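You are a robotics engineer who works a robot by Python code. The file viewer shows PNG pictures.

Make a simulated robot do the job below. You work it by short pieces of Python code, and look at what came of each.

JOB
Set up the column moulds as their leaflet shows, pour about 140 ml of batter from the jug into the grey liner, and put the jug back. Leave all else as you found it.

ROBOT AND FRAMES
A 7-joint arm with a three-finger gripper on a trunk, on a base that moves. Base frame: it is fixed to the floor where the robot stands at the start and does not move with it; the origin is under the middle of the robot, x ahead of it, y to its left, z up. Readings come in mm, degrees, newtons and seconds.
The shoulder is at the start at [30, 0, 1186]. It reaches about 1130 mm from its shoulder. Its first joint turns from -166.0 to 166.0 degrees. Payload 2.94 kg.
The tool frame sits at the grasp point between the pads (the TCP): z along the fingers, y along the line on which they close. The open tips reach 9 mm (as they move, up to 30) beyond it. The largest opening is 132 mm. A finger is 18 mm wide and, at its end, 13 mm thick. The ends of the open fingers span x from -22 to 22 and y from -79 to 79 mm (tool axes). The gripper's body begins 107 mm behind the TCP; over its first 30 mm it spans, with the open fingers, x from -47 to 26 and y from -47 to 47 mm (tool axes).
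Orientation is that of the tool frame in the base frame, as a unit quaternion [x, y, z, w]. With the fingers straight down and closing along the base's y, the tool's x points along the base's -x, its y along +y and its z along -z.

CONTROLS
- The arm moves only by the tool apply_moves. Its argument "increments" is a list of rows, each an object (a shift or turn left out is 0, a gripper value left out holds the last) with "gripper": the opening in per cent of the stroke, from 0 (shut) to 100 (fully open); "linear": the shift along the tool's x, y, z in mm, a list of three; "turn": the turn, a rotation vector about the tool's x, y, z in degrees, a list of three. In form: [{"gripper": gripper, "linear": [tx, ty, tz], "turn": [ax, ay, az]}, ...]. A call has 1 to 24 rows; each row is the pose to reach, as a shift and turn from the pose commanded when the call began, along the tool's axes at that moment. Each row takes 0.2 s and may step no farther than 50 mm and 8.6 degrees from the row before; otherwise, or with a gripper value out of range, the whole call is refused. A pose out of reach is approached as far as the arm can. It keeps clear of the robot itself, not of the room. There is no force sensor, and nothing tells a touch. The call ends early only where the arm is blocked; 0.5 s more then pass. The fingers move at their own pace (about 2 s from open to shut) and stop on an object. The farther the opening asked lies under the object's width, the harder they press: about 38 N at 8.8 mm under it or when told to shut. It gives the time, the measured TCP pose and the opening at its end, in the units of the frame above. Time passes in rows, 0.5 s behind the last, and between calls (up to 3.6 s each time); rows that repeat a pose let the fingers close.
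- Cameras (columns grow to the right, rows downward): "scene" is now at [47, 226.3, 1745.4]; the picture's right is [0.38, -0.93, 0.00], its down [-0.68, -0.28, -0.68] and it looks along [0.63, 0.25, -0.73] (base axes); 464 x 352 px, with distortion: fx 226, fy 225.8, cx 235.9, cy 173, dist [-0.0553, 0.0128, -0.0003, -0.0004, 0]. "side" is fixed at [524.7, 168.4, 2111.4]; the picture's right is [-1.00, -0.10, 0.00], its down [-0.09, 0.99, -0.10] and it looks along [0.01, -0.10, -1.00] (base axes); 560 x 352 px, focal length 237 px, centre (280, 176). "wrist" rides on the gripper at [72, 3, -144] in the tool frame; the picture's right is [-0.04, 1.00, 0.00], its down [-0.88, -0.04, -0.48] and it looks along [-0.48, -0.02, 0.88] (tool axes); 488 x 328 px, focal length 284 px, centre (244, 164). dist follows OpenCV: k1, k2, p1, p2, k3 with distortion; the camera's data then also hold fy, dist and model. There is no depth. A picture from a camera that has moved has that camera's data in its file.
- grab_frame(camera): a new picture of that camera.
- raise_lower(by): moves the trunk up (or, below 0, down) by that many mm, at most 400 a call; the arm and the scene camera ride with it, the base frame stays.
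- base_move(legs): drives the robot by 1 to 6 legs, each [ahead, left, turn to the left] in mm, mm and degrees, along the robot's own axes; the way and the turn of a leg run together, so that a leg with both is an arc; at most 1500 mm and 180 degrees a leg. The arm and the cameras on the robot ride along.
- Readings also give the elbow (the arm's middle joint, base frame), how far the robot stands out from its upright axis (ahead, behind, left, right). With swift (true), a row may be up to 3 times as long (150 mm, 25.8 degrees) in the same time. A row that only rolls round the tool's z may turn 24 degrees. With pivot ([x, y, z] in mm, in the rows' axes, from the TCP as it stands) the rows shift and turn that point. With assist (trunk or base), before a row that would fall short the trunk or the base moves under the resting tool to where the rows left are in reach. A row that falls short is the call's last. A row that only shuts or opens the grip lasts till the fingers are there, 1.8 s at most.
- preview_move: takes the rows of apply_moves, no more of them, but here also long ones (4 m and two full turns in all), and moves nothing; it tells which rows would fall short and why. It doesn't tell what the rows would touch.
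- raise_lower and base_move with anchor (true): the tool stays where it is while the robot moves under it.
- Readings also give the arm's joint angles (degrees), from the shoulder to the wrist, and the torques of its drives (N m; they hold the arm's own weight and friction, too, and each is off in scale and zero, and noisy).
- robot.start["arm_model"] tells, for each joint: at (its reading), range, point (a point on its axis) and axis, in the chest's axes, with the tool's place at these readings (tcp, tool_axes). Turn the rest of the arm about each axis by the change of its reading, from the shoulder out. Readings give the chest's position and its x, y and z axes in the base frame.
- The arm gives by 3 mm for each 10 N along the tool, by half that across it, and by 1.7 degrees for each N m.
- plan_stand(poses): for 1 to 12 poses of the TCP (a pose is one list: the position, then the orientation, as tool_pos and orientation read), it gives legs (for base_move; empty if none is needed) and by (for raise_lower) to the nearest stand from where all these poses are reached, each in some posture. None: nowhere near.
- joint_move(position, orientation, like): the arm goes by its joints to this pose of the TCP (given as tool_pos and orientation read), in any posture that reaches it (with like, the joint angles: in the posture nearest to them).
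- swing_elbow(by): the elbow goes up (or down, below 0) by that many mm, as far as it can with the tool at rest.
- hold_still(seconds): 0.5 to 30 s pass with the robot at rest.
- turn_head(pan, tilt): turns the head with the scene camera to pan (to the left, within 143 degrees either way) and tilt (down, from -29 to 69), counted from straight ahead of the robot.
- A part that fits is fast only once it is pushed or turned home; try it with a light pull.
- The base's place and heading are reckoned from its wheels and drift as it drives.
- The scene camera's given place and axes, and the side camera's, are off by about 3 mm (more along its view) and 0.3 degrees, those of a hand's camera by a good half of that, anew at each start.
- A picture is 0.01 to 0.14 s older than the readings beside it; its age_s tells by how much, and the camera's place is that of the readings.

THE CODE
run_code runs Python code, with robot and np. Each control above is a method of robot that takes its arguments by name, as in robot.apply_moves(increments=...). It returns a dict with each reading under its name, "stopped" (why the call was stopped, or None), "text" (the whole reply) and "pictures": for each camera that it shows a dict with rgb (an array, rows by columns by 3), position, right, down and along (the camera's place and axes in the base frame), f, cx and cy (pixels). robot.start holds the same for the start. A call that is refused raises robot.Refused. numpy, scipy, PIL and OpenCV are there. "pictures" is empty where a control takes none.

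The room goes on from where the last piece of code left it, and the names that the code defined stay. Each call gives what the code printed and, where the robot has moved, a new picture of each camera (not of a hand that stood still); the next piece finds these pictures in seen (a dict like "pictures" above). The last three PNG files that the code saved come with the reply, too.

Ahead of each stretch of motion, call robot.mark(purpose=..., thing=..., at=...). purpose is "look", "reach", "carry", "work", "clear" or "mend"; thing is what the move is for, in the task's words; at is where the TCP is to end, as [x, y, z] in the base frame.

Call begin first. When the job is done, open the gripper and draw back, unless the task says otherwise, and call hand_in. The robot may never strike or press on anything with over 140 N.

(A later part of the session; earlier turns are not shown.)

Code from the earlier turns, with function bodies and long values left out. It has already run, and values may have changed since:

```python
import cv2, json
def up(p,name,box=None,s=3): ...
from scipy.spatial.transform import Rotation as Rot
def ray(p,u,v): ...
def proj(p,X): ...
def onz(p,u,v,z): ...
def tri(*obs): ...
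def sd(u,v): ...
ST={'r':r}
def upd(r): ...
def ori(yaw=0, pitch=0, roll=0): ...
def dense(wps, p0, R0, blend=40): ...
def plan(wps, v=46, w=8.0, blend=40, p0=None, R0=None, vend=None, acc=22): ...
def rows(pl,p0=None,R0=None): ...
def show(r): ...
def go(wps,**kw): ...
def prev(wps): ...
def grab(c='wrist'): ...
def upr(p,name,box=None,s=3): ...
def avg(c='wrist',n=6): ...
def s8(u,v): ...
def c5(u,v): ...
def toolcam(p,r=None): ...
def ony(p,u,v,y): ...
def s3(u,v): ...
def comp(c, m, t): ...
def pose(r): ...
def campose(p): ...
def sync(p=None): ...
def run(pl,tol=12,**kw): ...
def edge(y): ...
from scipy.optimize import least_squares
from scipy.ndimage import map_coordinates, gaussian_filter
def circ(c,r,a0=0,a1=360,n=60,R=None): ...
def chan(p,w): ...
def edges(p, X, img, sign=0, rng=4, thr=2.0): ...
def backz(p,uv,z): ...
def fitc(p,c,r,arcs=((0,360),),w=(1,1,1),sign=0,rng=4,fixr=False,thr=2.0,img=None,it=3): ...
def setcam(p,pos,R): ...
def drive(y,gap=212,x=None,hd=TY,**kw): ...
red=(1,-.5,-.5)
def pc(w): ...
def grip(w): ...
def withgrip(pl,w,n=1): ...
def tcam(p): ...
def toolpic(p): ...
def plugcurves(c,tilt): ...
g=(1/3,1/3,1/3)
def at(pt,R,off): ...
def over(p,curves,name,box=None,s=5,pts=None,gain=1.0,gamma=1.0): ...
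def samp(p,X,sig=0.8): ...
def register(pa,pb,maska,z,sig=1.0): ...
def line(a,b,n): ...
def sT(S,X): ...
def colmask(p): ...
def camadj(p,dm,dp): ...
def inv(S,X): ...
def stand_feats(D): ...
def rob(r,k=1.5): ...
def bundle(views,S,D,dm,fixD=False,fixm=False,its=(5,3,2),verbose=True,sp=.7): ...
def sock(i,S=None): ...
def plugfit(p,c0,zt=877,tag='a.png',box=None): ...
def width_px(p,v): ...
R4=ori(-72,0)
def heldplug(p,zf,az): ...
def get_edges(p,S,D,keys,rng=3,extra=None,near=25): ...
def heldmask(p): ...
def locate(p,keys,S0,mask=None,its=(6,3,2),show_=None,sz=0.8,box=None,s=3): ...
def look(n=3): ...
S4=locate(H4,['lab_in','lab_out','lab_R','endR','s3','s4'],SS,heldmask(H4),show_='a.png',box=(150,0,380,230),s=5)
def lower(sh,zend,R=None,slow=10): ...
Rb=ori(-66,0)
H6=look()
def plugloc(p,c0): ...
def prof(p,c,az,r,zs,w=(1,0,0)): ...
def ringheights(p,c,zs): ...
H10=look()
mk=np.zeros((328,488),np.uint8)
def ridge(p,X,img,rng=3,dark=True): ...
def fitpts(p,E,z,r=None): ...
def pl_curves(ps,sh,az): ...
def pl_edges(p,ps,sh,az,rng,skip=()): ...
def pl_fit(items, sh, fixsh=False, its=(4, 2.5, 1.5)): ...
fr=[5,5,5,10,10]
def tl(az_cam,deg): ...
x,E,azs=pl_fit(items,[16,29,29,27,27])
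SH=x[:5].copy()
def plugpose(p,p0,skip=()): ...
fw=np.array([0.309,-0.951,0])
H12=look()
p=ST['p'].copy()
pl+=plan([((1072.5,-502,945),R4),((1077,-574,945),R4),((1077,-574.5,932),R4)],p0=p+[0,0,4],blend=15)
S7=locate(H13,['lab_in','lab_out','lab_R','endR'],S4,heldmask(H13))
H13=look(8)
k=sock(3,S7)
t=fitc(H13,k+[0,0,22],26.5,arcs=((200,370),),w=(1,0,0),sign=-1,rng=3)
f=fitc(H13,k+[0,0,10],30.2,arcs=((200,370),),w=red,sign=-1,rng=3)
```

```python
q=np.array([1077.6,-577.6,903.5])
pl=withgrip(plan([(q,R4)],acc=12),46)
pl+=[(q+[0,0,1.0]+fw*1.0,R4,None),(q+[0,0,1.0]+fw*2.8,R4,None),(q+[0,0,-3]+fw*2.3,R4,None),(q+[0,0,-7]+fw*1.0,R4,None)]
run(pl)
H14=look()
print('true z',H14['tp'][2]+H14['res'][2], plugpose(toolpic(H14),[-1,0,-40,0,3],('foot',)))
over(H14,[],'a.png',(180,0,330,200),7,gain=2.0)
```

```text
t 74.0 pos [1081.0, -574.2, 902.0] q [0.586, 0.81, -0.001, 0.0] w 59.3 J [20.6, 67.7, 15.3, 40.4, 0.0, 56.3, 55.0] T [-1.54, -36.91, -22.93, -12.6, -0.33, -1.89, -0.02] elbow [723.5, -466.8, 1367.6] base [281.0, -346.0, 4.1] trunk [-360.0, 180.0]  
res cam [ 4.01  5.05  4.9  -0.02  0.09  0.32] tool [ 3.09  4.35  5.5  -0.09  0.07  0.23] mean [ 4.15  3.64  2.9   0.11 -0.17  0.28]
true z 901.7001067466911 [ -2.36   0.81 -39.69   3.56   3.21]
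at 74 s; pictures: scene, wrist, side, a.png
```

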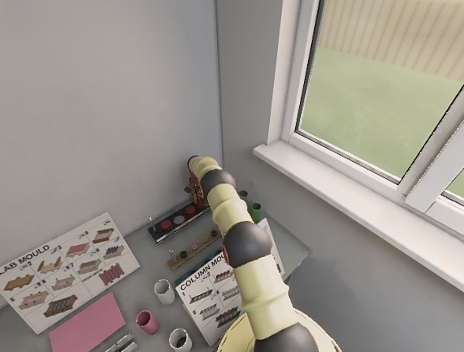

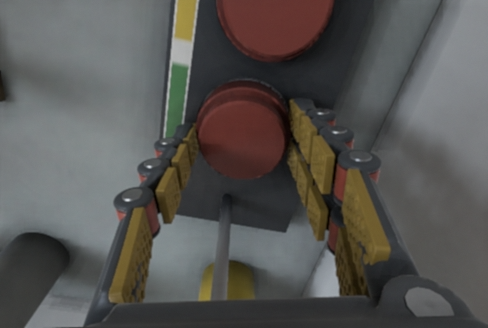

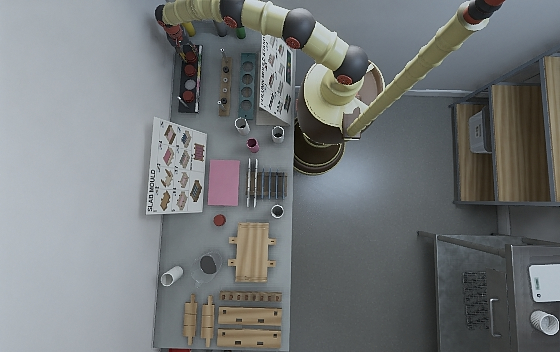

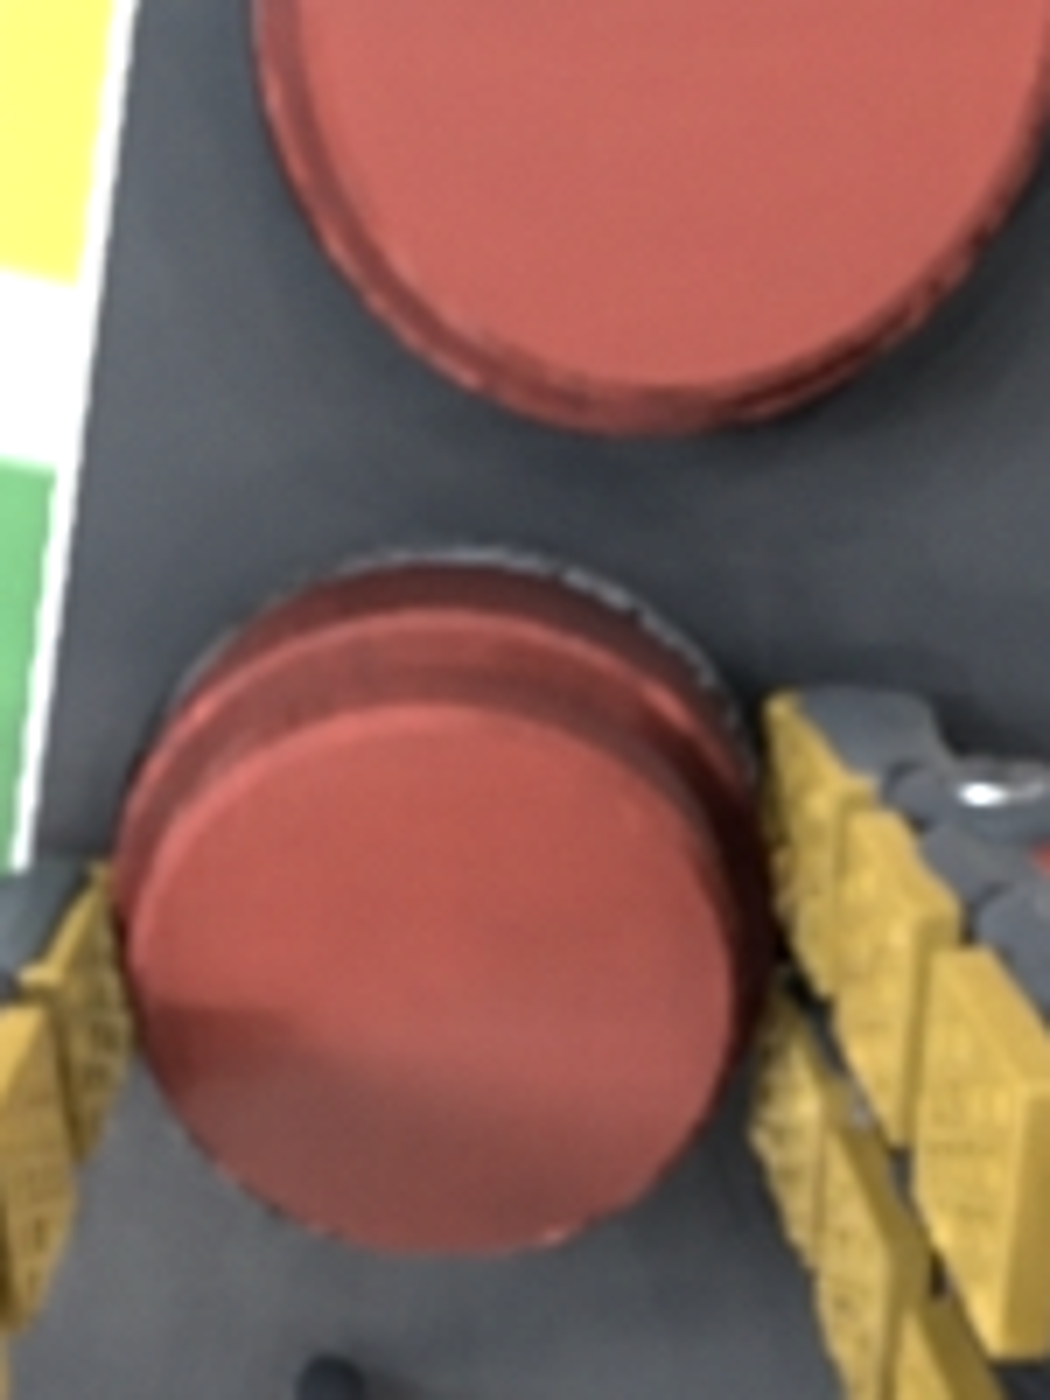

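```python
robot.mark(purpose="clear", thing="red plug in socket 4", at=[1077,-572,945])
p=ST['p'].copy()
p2=p+[0,0,4.5]-fw*1.0
run([(p2,R4,None),(p2,R4,pc(74))]+plan([((1077,-574,945),R4)],p0=p2))
H15=look(); S7=locate(H15,['lab_in','lab_out','lab_R','endR'],S4,heldmask(H15))
k=sock(4,S7); print(k,plugpose(H15,[k[0],k[1],k[2]-7,0,0],('foot',)))
over(H15,[],'a.png',(190,0,330,175),8,gain=2.4)
```

```text
t 76.4 pos [1080.3, -569.9, 944.9] q [0.585, 0.811, 0.001, 0.001] w 74.6 J [20.4, 61.7, 16.5, 44.6, 0.2, 56.7, 55.1] T [-3.0, -41.48, -26.03, -13.71, 0.18, 0.08, -0.1] elbow [719.2, -464.7, 1406.0] base [281.0, -346.0, 4.1] trunk [-360.0, 180.0]  
res cam [ 3.3   3.39 -1.24  0.16 -0.16  0.37] tool [ 3.3   4.1  -0.1   0.03 -0.16  0.39] mean [ 4.    3.66  2.75  0.11 -0.17  0.3 ]
stand [1071.6  -464.17  868.95   -0.13    0.5     3.16] {'lab_in': 18, 'lab_out': 19, 'endR': 15} rms 0.13
[1077.72 -575.04  869.21] [1078.34 -576.8   860.39   -1.09    0.48]
at 76 s; pictures: scene, wrist, side, a.png
```

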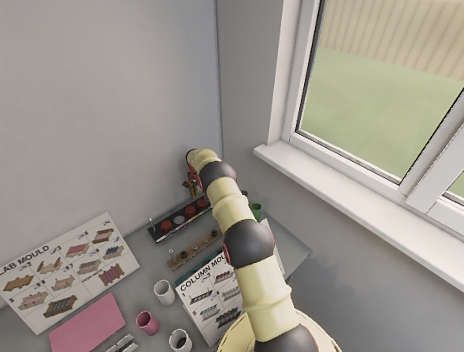

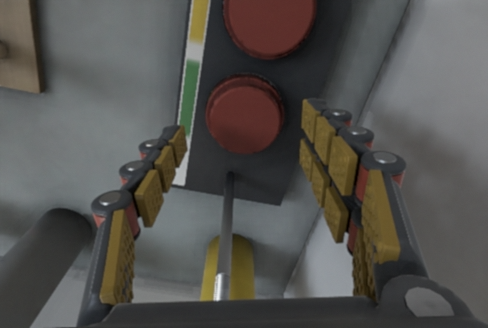

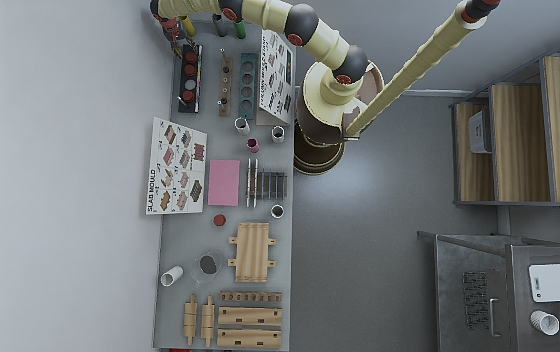

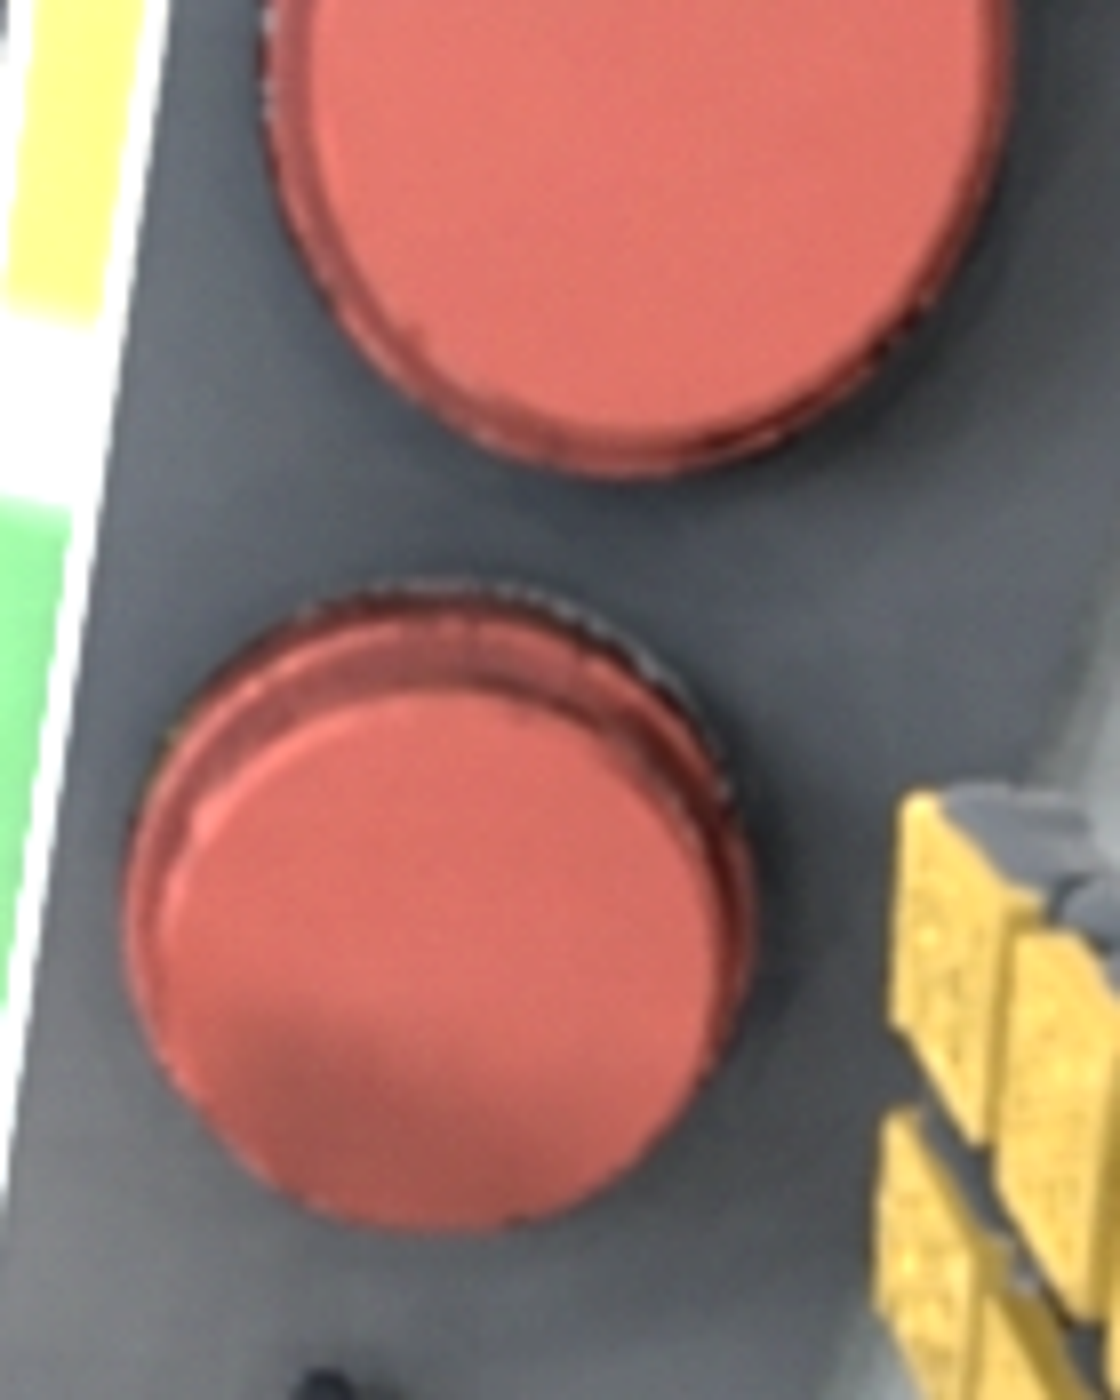

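```python
robot.mark(purpose="reach", thing="red plug (by the pink sheet)", at=[828,290,887])
wps=[((1060,-545,975),R4,pc(76)),((1000,-450,1020),Rb,pc(78)),((870,-150,1045),Rb,pc(78)),((828,230,1040),Rb,pc(78)),((828,290,1000),Rb,pc(78)),((828,290,945),Rb,pc(78))]
prev(wps+[((828,290,885),Rb)])
go(wps,blend=35)
H16=look()
c0=plugloc(H16,onz(H16,*np.argwhere(heldmask(H16)[40:180,170:320]>0).mean(0)[::-1]+[170,40],868))
cC=plugpose(H16,[c0[0],c0[1],846.5-H16['res'][2],0,0]); print(cC)
```

```text
every row is in reach
t 82.2 pos [826.6, 292.5, 944.1] q [0.544, 0.839, 0.001, 0.002] w 78.2 J [-47.1, 65.5, 14.3, 39.9, -0.2, 59.6, 117.0] T [-3.3, -42.78, -26.43, -13.59, 0.13, 0.2, -0.01] elbow [578.2, -12.2, 1388.6] base [281.0, -346.1, 4.1] trunk [-360.0, 180.0]  
res cam [-2.34  2.97 -1.39  0.2  -0.3   0.09] tool [-1.4   2.5  -0.9  -0.03 -0.25  0.08] mean [ 3.27  3.69  2.17  0.07 -0.21  0.28]
top [830.16 290.1  875.45] 0.15127964576844913 foot [831.1  288.82 848.45] 0.26034109382980225
[831.38 288.61 844.25   2.52  -0.49]
at 82 s; pictures: scene, wrist, side, a.png
```

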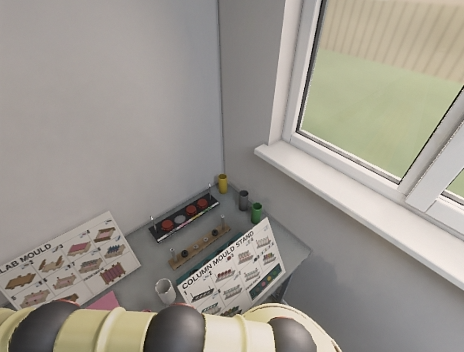

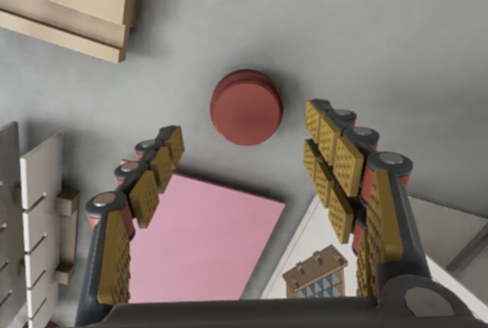

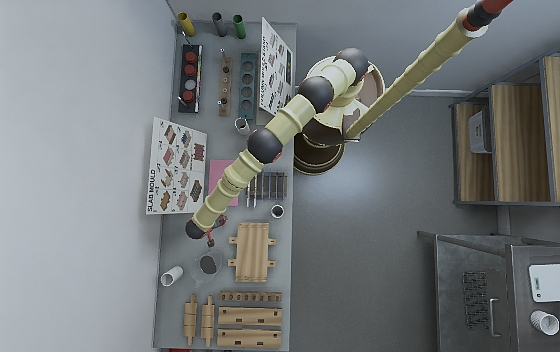

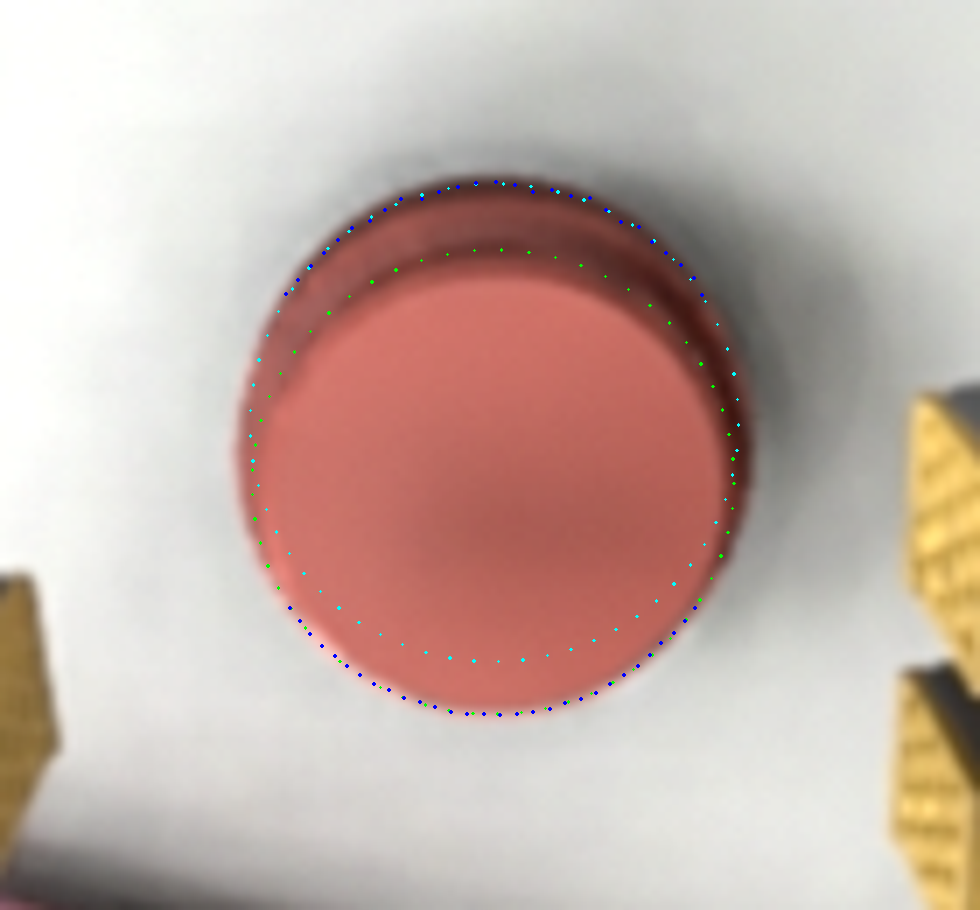

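```python
run(withgrip(plan([((831.3,288.4,925),Rb),((831.3,288.4,887.2),Rb)],acc=14,blend=10),46))
assert 57<ST['r']['gripper_width']<61
k2=sock(2,S7)
robot.mark(purpose="carry", thing="red plug to socket 2", at=[k2[0],k2[1],901])
go([((832,280,1000),Rb),((880,-120,1045),Rb),((990,-330,1040),R4),((1050,-415,1000),R4),((k2[0],k2[1],960),R4),((k2[0],k2[1],920),R4)],blend=30,acc=16)
H17=look(); S2=locate(H17,['lab_in','lab_out','s2'],S7,heldmask(H17),show_='a.png',box=(130,0,380,280),s=4)
S2b=locate(H17,['lab_in','lab_out','endR','lab_R'],S7,heldmask(H17))
hp=plugpose(toolpic(H17),[0,0,-39,0,0]); print(hp)
f2=H17['tp']+Rot.from_euler('z',-72,degrees=True).apply(hp[:3]); print('foot',f2,'socket',sock(2,S2),sock(2,S2b))
for i in (3,):
    k=sock(i,S2); print(i,k,plugpose(H17,[k[0],k[1],k[2]-8,0,0],('foot',)))
```

```text
t 84.5 pos [829.6, 290.1, 886.7] q [0.543, 0.84, 0.0, 0.003] w 59.4 J [-46.8, 72.0, 13.3, 35.9, -0.2, 58.3, 116.7] T [-3.09, -43.06, -26.1, -14.34, 0.0, -0.06, -0.02] elbow [589.2, -7.0, 1340.7] base [281.0, -346.1, 4.1] trunk [-360.0, 180.0]  
t 90.2 pos [1072.1, -423.9, 916.8] q [0.585, 0.811, 0.001, 0.002] w 59.4 J [10.0, 56.3, 22.1, 51.3, 0.1, 49.7, 65.5] T [-2.91, -42.01, -26.18, -13.53, 0.1, 0.12, -0.17] elbow [720.9, -389.7, 1426.0] base [281.0, -346.1, 4.1] trunk [-360.0, 180.0]  
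res cam [ 1.41  3.02 -1.59  0.09 -0.04  0.36] tool [ 2.54  3.32 -3.2  -0.04 -0.25  0.39] mean [ 2.96  3.88  1.23  0.04 -0.21  0.28]
stand [1071.63 -462.49  870.61   -0.14    0.49    3.24] {'lab_in': 36, 'lab_out': 18, 's2': 18} rms 0.28
stand [1071.7  -464.23  870.48   -0.15    0.49    3.24] {'lab_in': 36, 'lab_out': 20} rms 0.28
[ -1.72  -0.46 -39.25  -0.85   0.29]
foot [1068.59 -425.73  880.75] socket [1069.54 -425.54  870.51] [1069.61 -427.27  870.39]
3 [1073.72 -499.44  870.7 ] [1074.58 -503.49  860.9    -1.18    0.41]
at 90 s; pictures: scene, wrist, side, a.png
```

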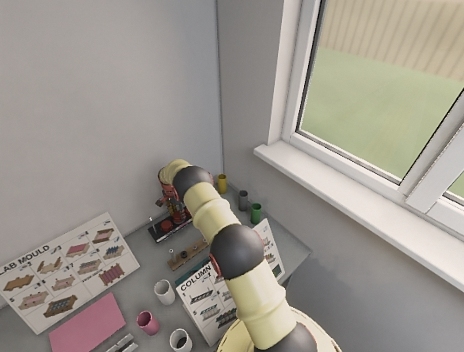

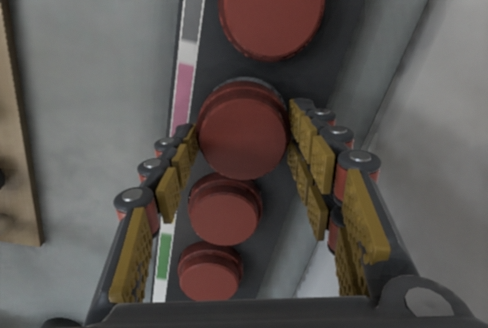

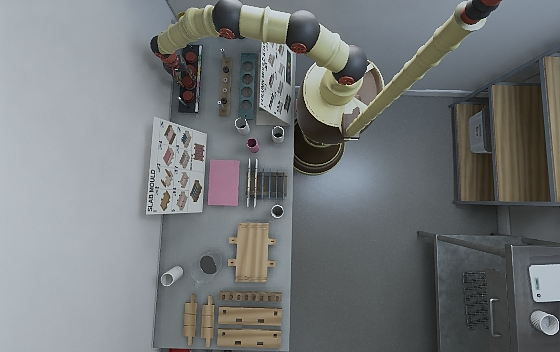

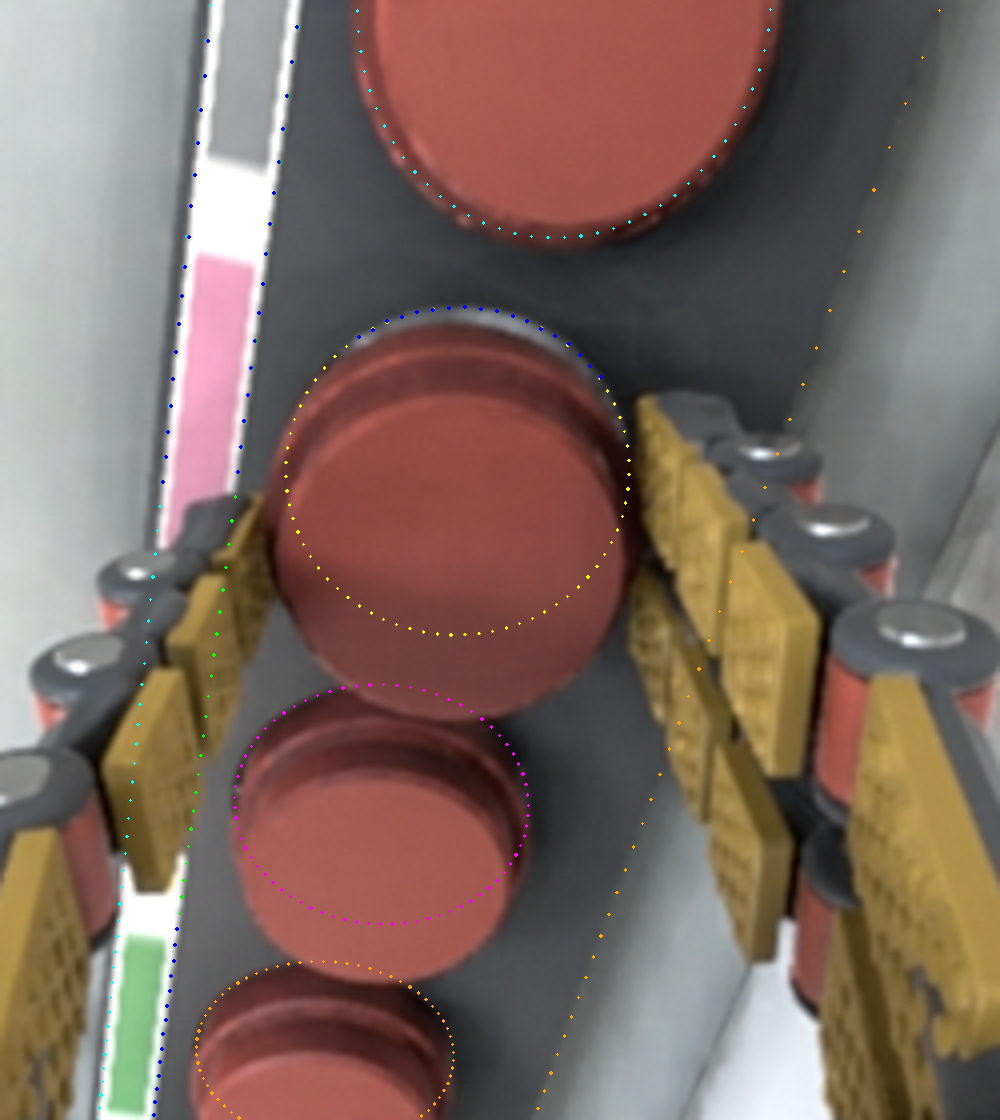

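```python
run(lower((1.3,-1.2),900.5))
H18=look()
print('true z',H18['tp'][2]+H18['res'][2], plugpose(toolpic(H18),[-1,0,-40,0,0],('foot',)))
over(H18,[],'a.png',(180,0,330,260),6,gain=2.0)
```

```text
t 91.2 pos [1074.8, -425.2, 905.5] q [0.585, 0.811, 0.005, 0.004] w 59.4 J [10.1, 58.3, 21.8, 49.9, 0.5, 49.2, 65.1] T [-2.79, -34.62, -21.67, -11.67, 0.2, -0.78, 0.0] elbow [727.0, -388.9, 1411.9] base [281.0, -346.1, 4.1] trunk [-360.0, 180.0]  
res cam [ 4.36  3.77  4.25  0.3  -0.59  0.41] tool [ 3.94  3.22  5.    0.19 -0.71  0.39] mean [ 2.88  4.    1.14  0.09 -0.26  0.28]
true z 905.1266392883203 [ -1.67  -0.16 -39.24  -0.17   0.17]
at 91 s; pictures: scene, wrist, side, a.png
```

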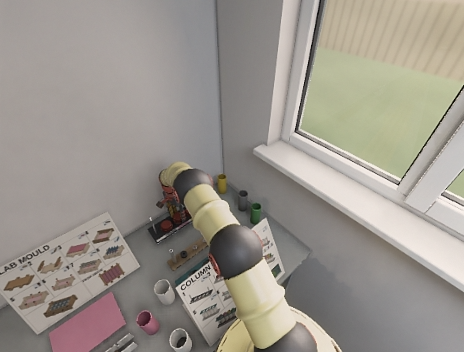

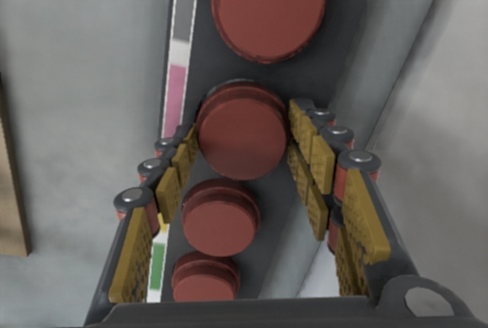

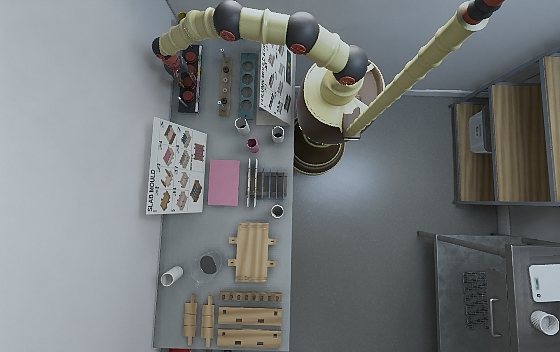

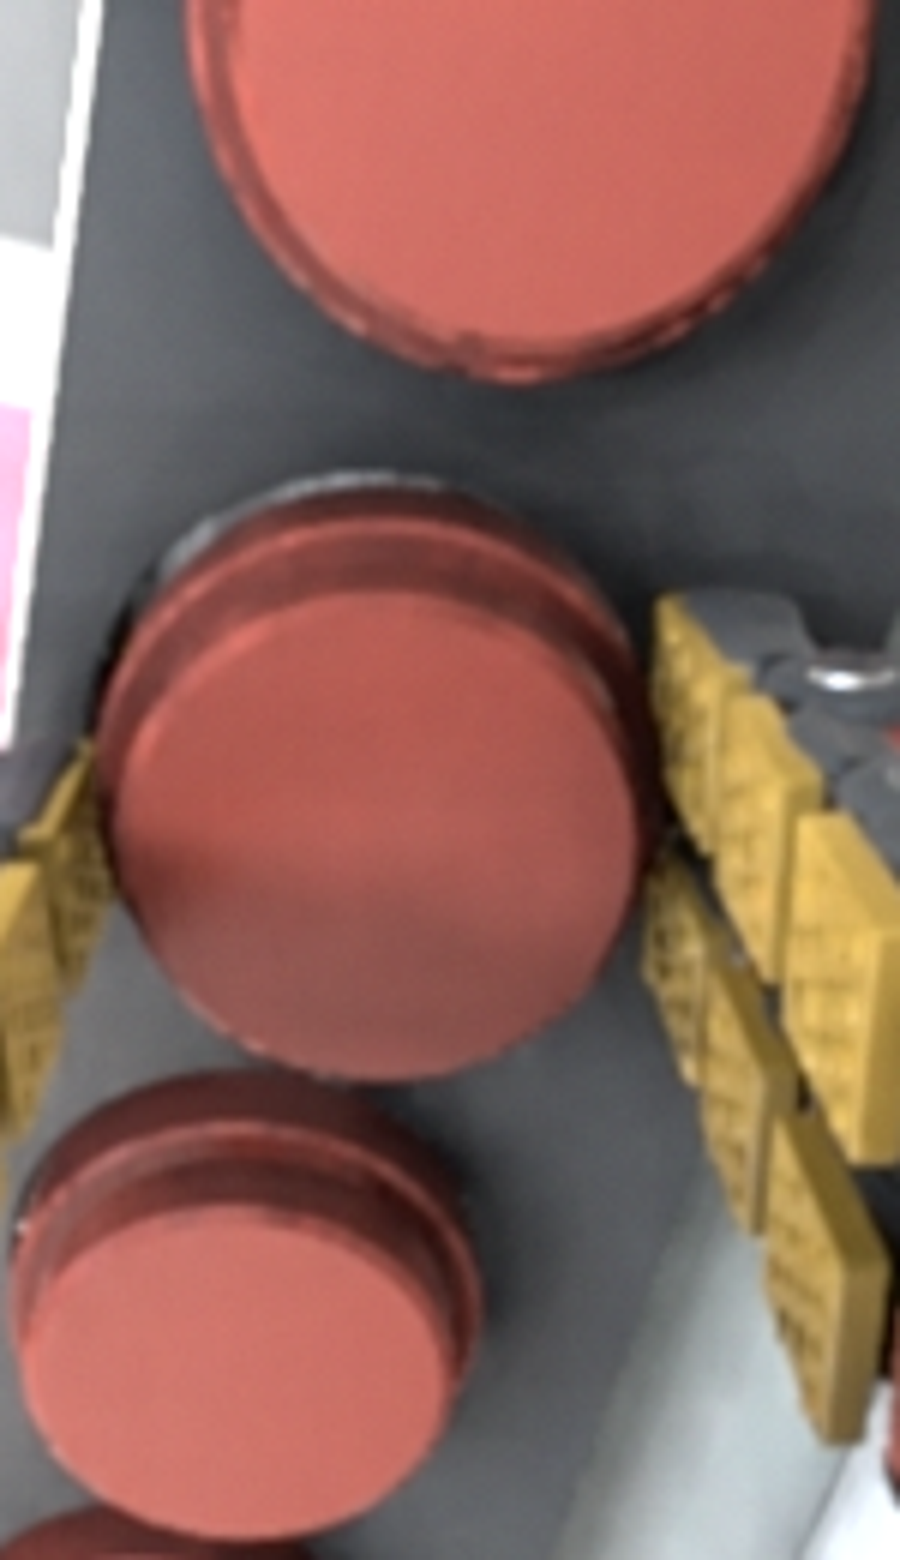

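```python
p=ST['p'].copy(); lf=np.array([-0.951,-0.309,0])
run([(p+[0,0,6],R4,None),(p+[0,0,6.5]+lf*1.5-fw*.2,R4,None),(p+[0,0,5]+lf*2.5-fw*.3,R4,None),(p+[0,0,2]+lf*2.0-fw*.3,R4,None),(p+[0,0,-1]+lf*1.5-fw*.3,R4,None)])
H19=look()
print('true z',H19['tp'][2]+H19['res'][2], plugpose(toolpic(H19),[-1,0,-40,0,0],('foot',)))
over(H19,[],'a.png',(180,0,330,260),6,gain=2.0)
```

```text
t 92.4 pos [1071.1, -426.3, 900.1] q [0.585, 0.811, 0.0, 0.001] w 59.4 J [10.2, 58.3, 22.0, 50.2, 0.1, 49.0, 65.4] T [-1.99, -39.59, -24.13, -12.74, -0.15, -0.17, -0.08] elbow [722.3, -390.9, 1411.5] base [281.1, -346.1, 4.1] trunk [-360.0, 180.0]  
res cam [ 2.17  2.91 -1.04  0.01 -0.2   0.38] tool [ 1.76  2.3   0.6  -0.07 -0.09  0.39] mean [ 2.59  3.79  0.54  0.12 -0.26  0.3 ]
true z 899.2791052668504 [ -1.6   -0.01 -39.14  -0.02  -0.08]
at 92 s; pictures: scene, wrist, side, a.png
```

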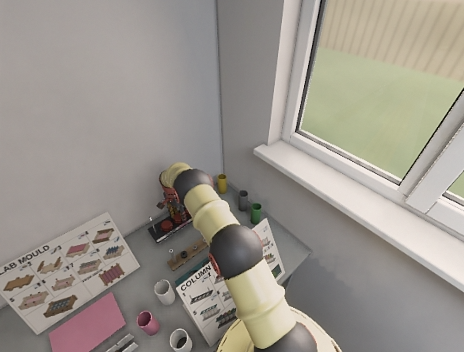

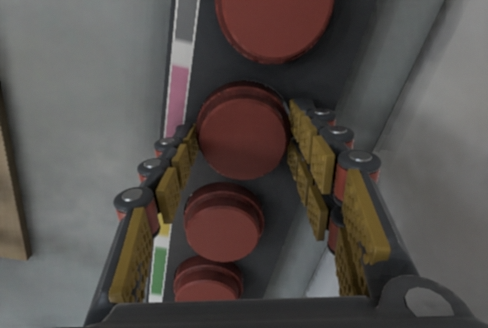

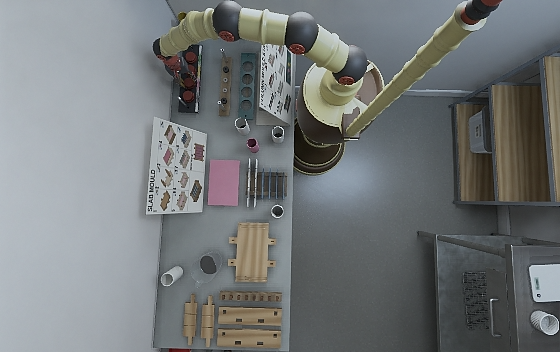

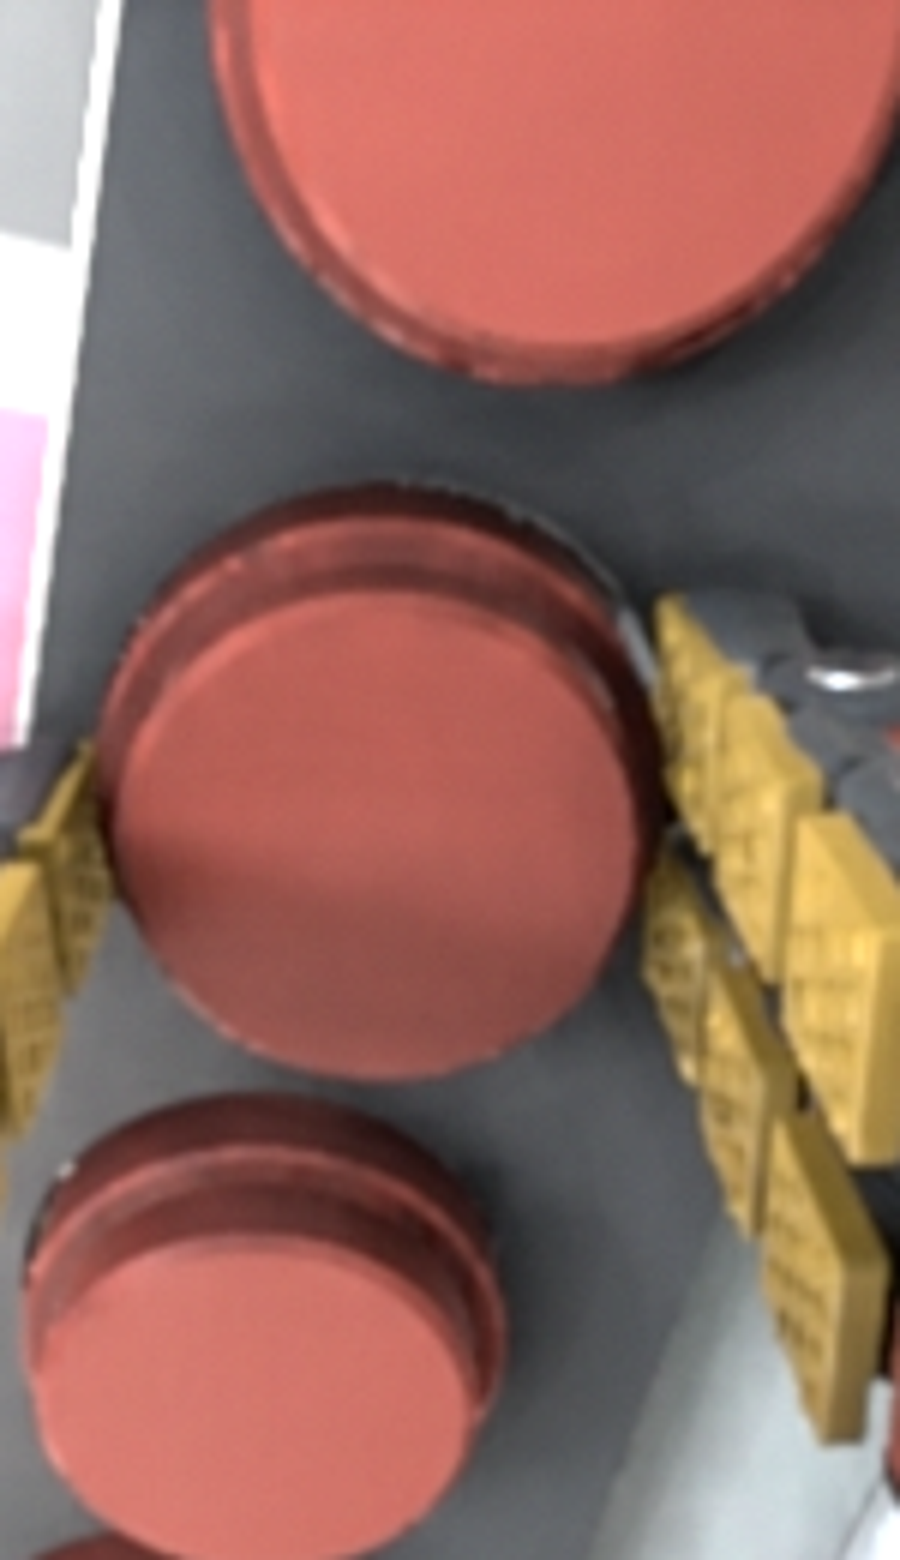

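```python
print('tube1',onz(H6,39,218,952))
robot.mark(purpose="clear", thing="red plug in socket 2", at=[1068,-427,960])
run(grip(74))
robot.mark(purpose="reach", thing="white tube 1", at=[752,-205,945])
wps=[((1068,-427,960),R4,pc(80)),((1000,-380,1025),R4,pc(84)),((800,-230,1050),R4,pc(84)),((754,-205,1040),R4,pc(84)),((754,-205,1005),R4,pc(84))]
go(wps,blend=30)
T1a=look(); up(T1a,'a.png')
```

```text
tube1 [ 748.2  -207.92  952.  ]
t 94.1 pos [1071.0, -426.1, 899.8] q [0.585, 0.811, 0.0, 0.001] w 74.6 J [10.1, 58.3, 22.0, 50.2, 0.1, 49.0, 65.4] T [-2.7, -40.28, -25.12, -12.36, 0.08, 0.37, 0.02] elbow [722.3, -390.9, 1411.5] base [281.0, -346.1, 4.1] trunk [-360.0, 180.0]  
t 97.6 pos [757.7, -202.6, 1004.6] q [0.586, 0.81, 0.002, 0.001] w 84.3 J [-13.6, 9.4, 41.8, 101.5, 0.1, 26.8, 89.2] T [-2.52, -24.24, -19.41, -9.21, 0.12, 0.05, -0.16] elbow [535.4, -276.8, 1623.5] base [281.0, -346.0, 4.1] trunk [-360.0, 180.0]  
res cam [ 3.13  2.86  0.05  0.09 -0.15  0.25] tool [ 3.7   2.4  -0.4   0.12 -0.23  0.23] mean [ 2.54  3.5   0.58  0.09 -0.23  0.3 ]
at 98 s; pictures: scene, wrist, side, a.png
```

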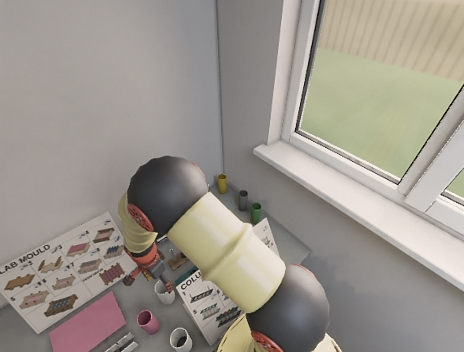

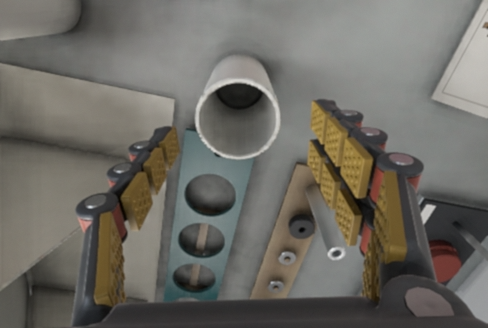

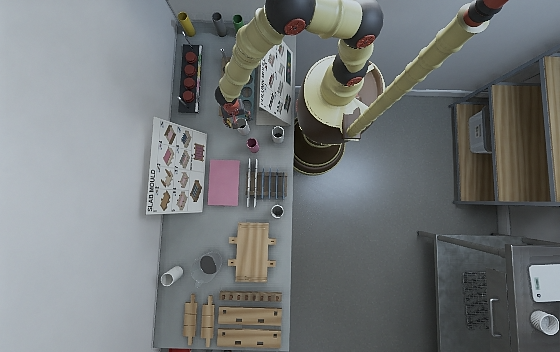

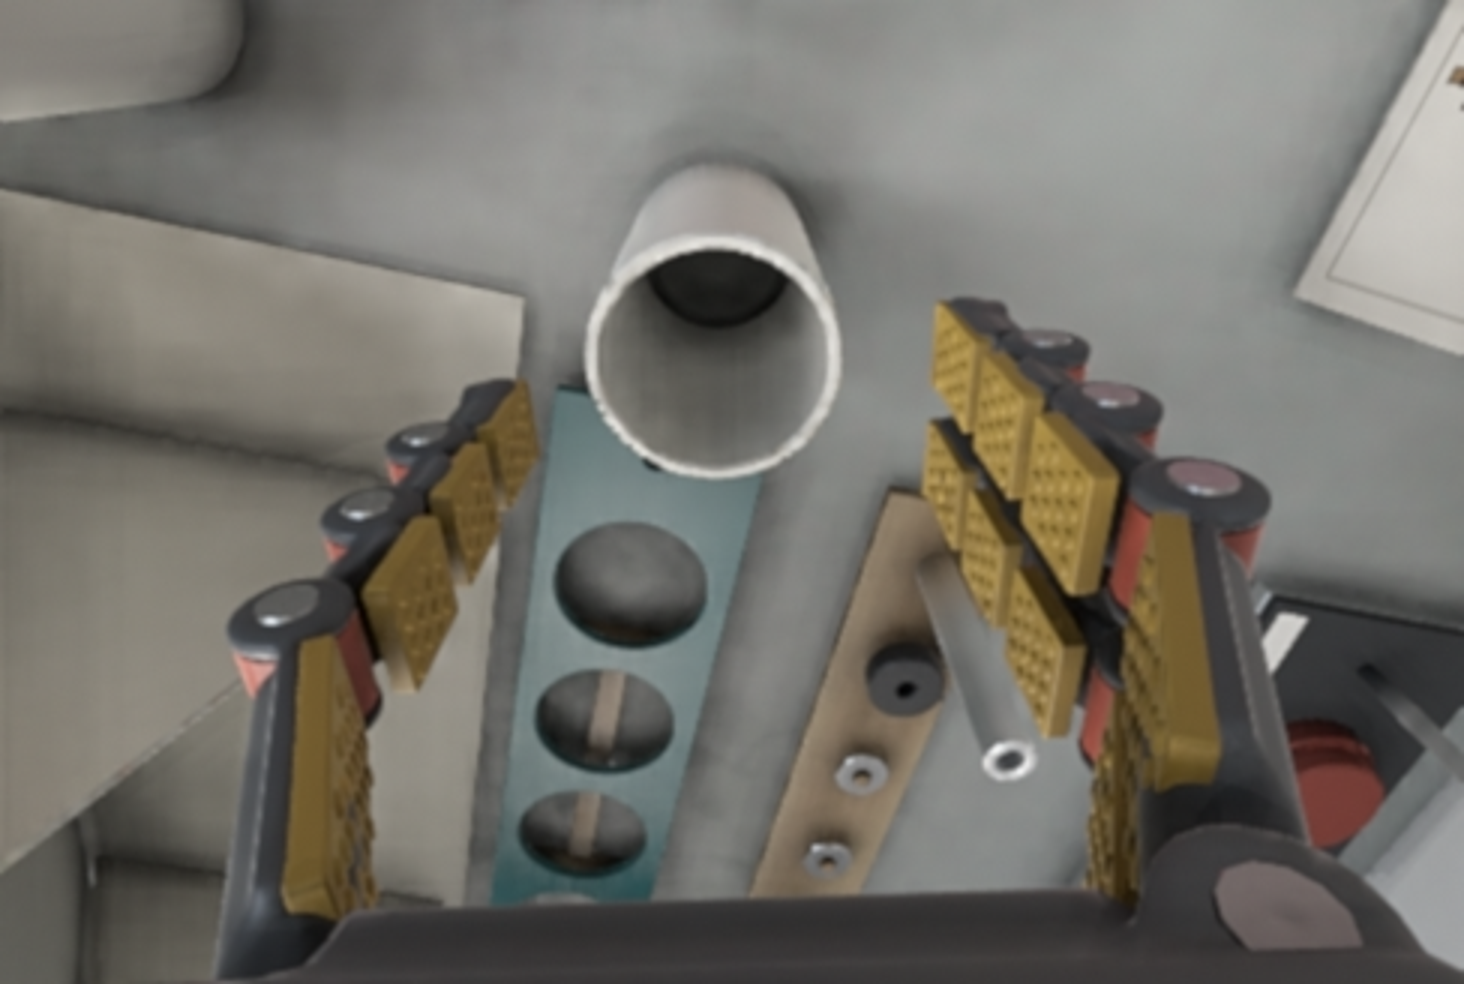

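```python
def gen_edges(p,curves,rng,mask=None):
    # curves: key -> (X, channel weights, sign (+1 brighter inside), threshold)
    out=[]; cache={}
    for k,(X,w,sg,thr) in curves.items():
        uv=proj(p,X); t=np.gradient(uv,axis=0); n=np.stack([-t[:,1],t[:,0]],1); n/=np.linalg.norm(n,axis=1)[:,None]
        s=np.arange(-rng,rng+.01,.1); pts=uv[:,None]+s[None,:,None]*n[:,None]
        if w not in cache: cache[w]=gaussian_filter(chan(p,w),.45)
        pr=map_coordinates(cache[w],[pts[...,1]-.5,pts[...,0]-.5],order=3,mode='nearest'); gr=np.gradient(pr,axis=1)*10; gr=np.abs(gr) if sg==0 else -sg*gr
        j=gr.argmax(1)
        for i in range(len(X)):
            u,v=uv[i]
            if not(2<u<p['rgb'].shape[1]-2 and 2<v<p['rgb'].shape[0]-2) or j[i] in(0,len(s)-1) or gr[i,j[i]]<thr: continue
            if mask is not None and mask[int(v),int(u)]: continue
            out.append((k,i,uv[i]+s[j[i]]*n[i],n[i]))
    return out
def gen_fit(pics,model,x0,sig,its=(4,2.5,1.5),masks=None,show_=None,box=None,s=6,gain=1.3):
    x0=np.array(x0,float); x=x0.copy(); sig=np.array(sig,float); masks=masks or [None]*len(pics)
    for rng in its:
        E=[gen_edges(p,model(x,i),rng,masks[i]) for i,p in enumerate(pics)]
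        U=[np.array([e[2] for e in Ei]) for Ei in E]; N=[np.array([e[3] for e in Ei]) for Ei in E]
        def f(x):
            o=[(x-x0)/sig]
            for i,p in enumerate(pics):
                C=model(x,i); X=np.array([C[k][0][j] for k,j,_,_ in E[i]]); o.append(rob(np.sum((proj(p,X)-U[i])*N[i],1)/.7,rng/2))
            return np.concatenate(o)
        so=least_squares(f,x,x_scale=np.minimum(sig,1)); x=so.x
    from collections import Counter
    print('fit',x,'sd',np.sqrt(np.diag(np.linalg.inv(so.jac.T@so.jac))),[dict(Counter(e[0] for e in Ei)) for Ei in E],'rms',round(np.median(np.abs(so.fun[len(x):]))*.7*1.48,2))
    if show_: over(pics[-1],[v[0] for v in model(x,len(pics)-1).values()],show_,box,s,pts=U[-1],gain=gain)
    return x
def azim(p,c): return np.degrees(np.arctan2(*(p['position']-np.array(c[:3]))[[1,0]]))
def tube_model(p,c0,keys=('to','ti','bi','bo'),w=g,bis=-1):
    az=azim(p,c0)
    def m(x,i):
        R=Rot.from_rotvec(np.radians([x[3],x[4],0])); c=np.array(x[:3]); ro,ri,H=x[5:8]; top=c+R.apply([0,0,H])
        C={'to':(circ(top,ro,az,az+355,60,R),w,+1,3),'ti':(circ(top,ri,az,az+355,60,R),w,-1,3),'bi':(circ(c,ri,az+125,az+235,25,R),w,bis,3),'bo':(circ(c,ro,az-60,az+60,25,R),w,+1,1.5)}
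        return {k:C[k] for k in keys}
    return m
c0=onz(T1a,238,119,952); print(c0)
xt=gen_fit([T1a],tube_model(T1a,c0),[c0[0],c0[1],848,0,0,30.5,27.5,104],[10,10,.1,.01,.01,5,5,20],show_='a.png',box=(180,40,300,170),s=8)
```

```text
[ 749.46 -204.53  952.  ]
fit [ 749.08 -203.52  848.      0.      0.     29.72   26.86  112.96] sd [0.08 0.14 0.1  0.01 0.01 0.1  0.08 0.45] [{'to': 59, 'ti': 60, 'bi': 25, 'bo': 22}] rms 0.32
at 98 s; pictures: a.png
```

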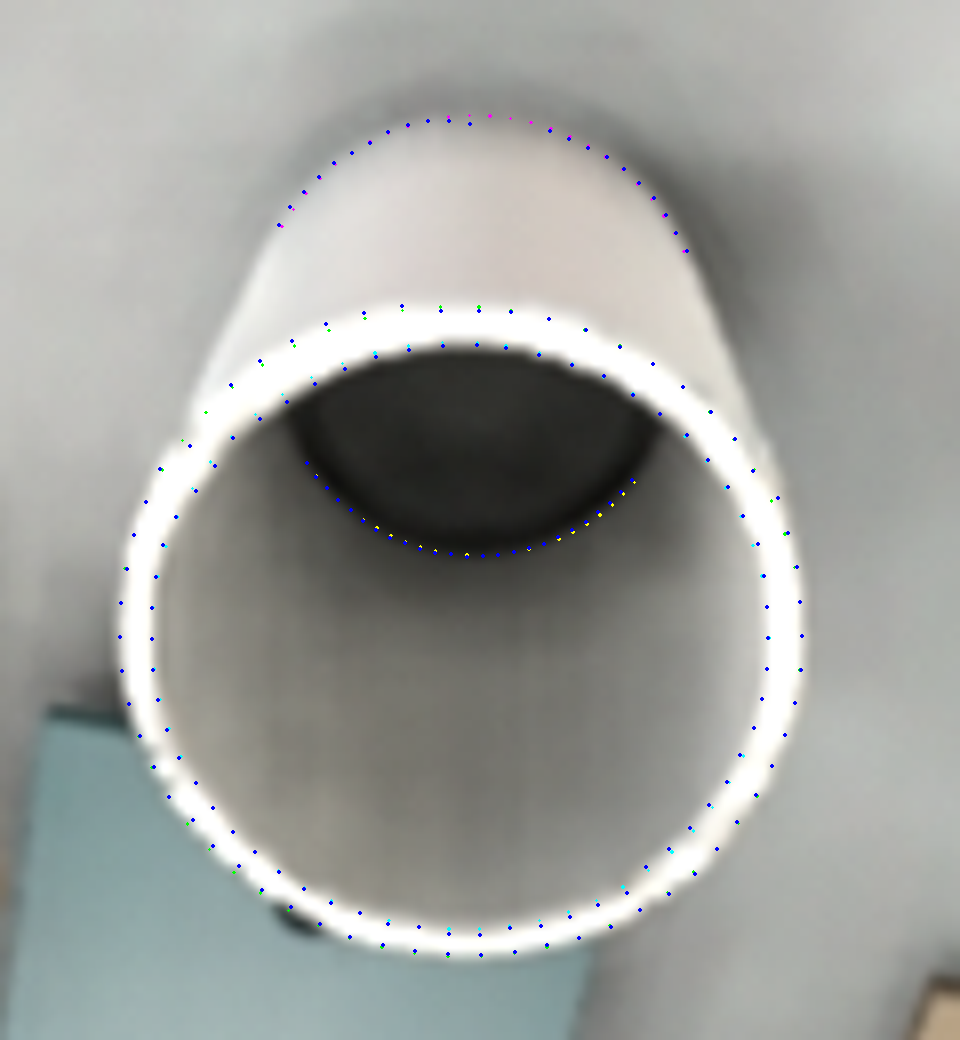

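```python
run(withgrip(plan([((749.1,-203.7,990),R4),((749.1,-203.7,950),R4)],acc=14,blend=8),46))
T1b=look()
c0=np.array([749.1,-203.7,848])
xt=gen_fit([T1b],tube_model(T1b,c0),[*c0,0,0,29.8,27,112],[10,10,.1,.01,.01,5,5,20],show_='a.png',box=(160,40,330,240),s=6,masks=[cv2.dilate(colmask(T1b).astype(np.uint8),np.ones((3,3)))])
```

```text
t 100.6 pos [751.2, -200.6, 947.4] q [0.586, 0.81, 0.0, 0.001] w 59.1 J [-13.9, 14.7, 45.0, 99.3, -0.1, 20.7, 89.7] T [-3.38, -25.08, -19.52, -7.51, 0.08, 0.07, -0.03] elbow [565.9, -262.7, 1587.3] base [281.0, -346.1, 4.1] trunk [-360.0, 180.0]  
res cam [ 2.3   2.16 -2.01  0.04 -0.11  0.31] tool [ 2.1   3.1  -2.6  -0.07 -0.09  0.23] mean [ 2.34  3.21  0.36  0.06 -0.2   0.3 ]
fit [ 748.52 -203.4   848.      0.     -0.     29.87   27.25  114.32] sd [0.08 0.13 0.1  0.01 0.01 0.11 0.07 0.28] [{'to': 42, 'ti': 59, 'bi': 23, 'bo': 19}] rms 0.42
at 101 s; pictures: scene, wrist, side, a.png
```

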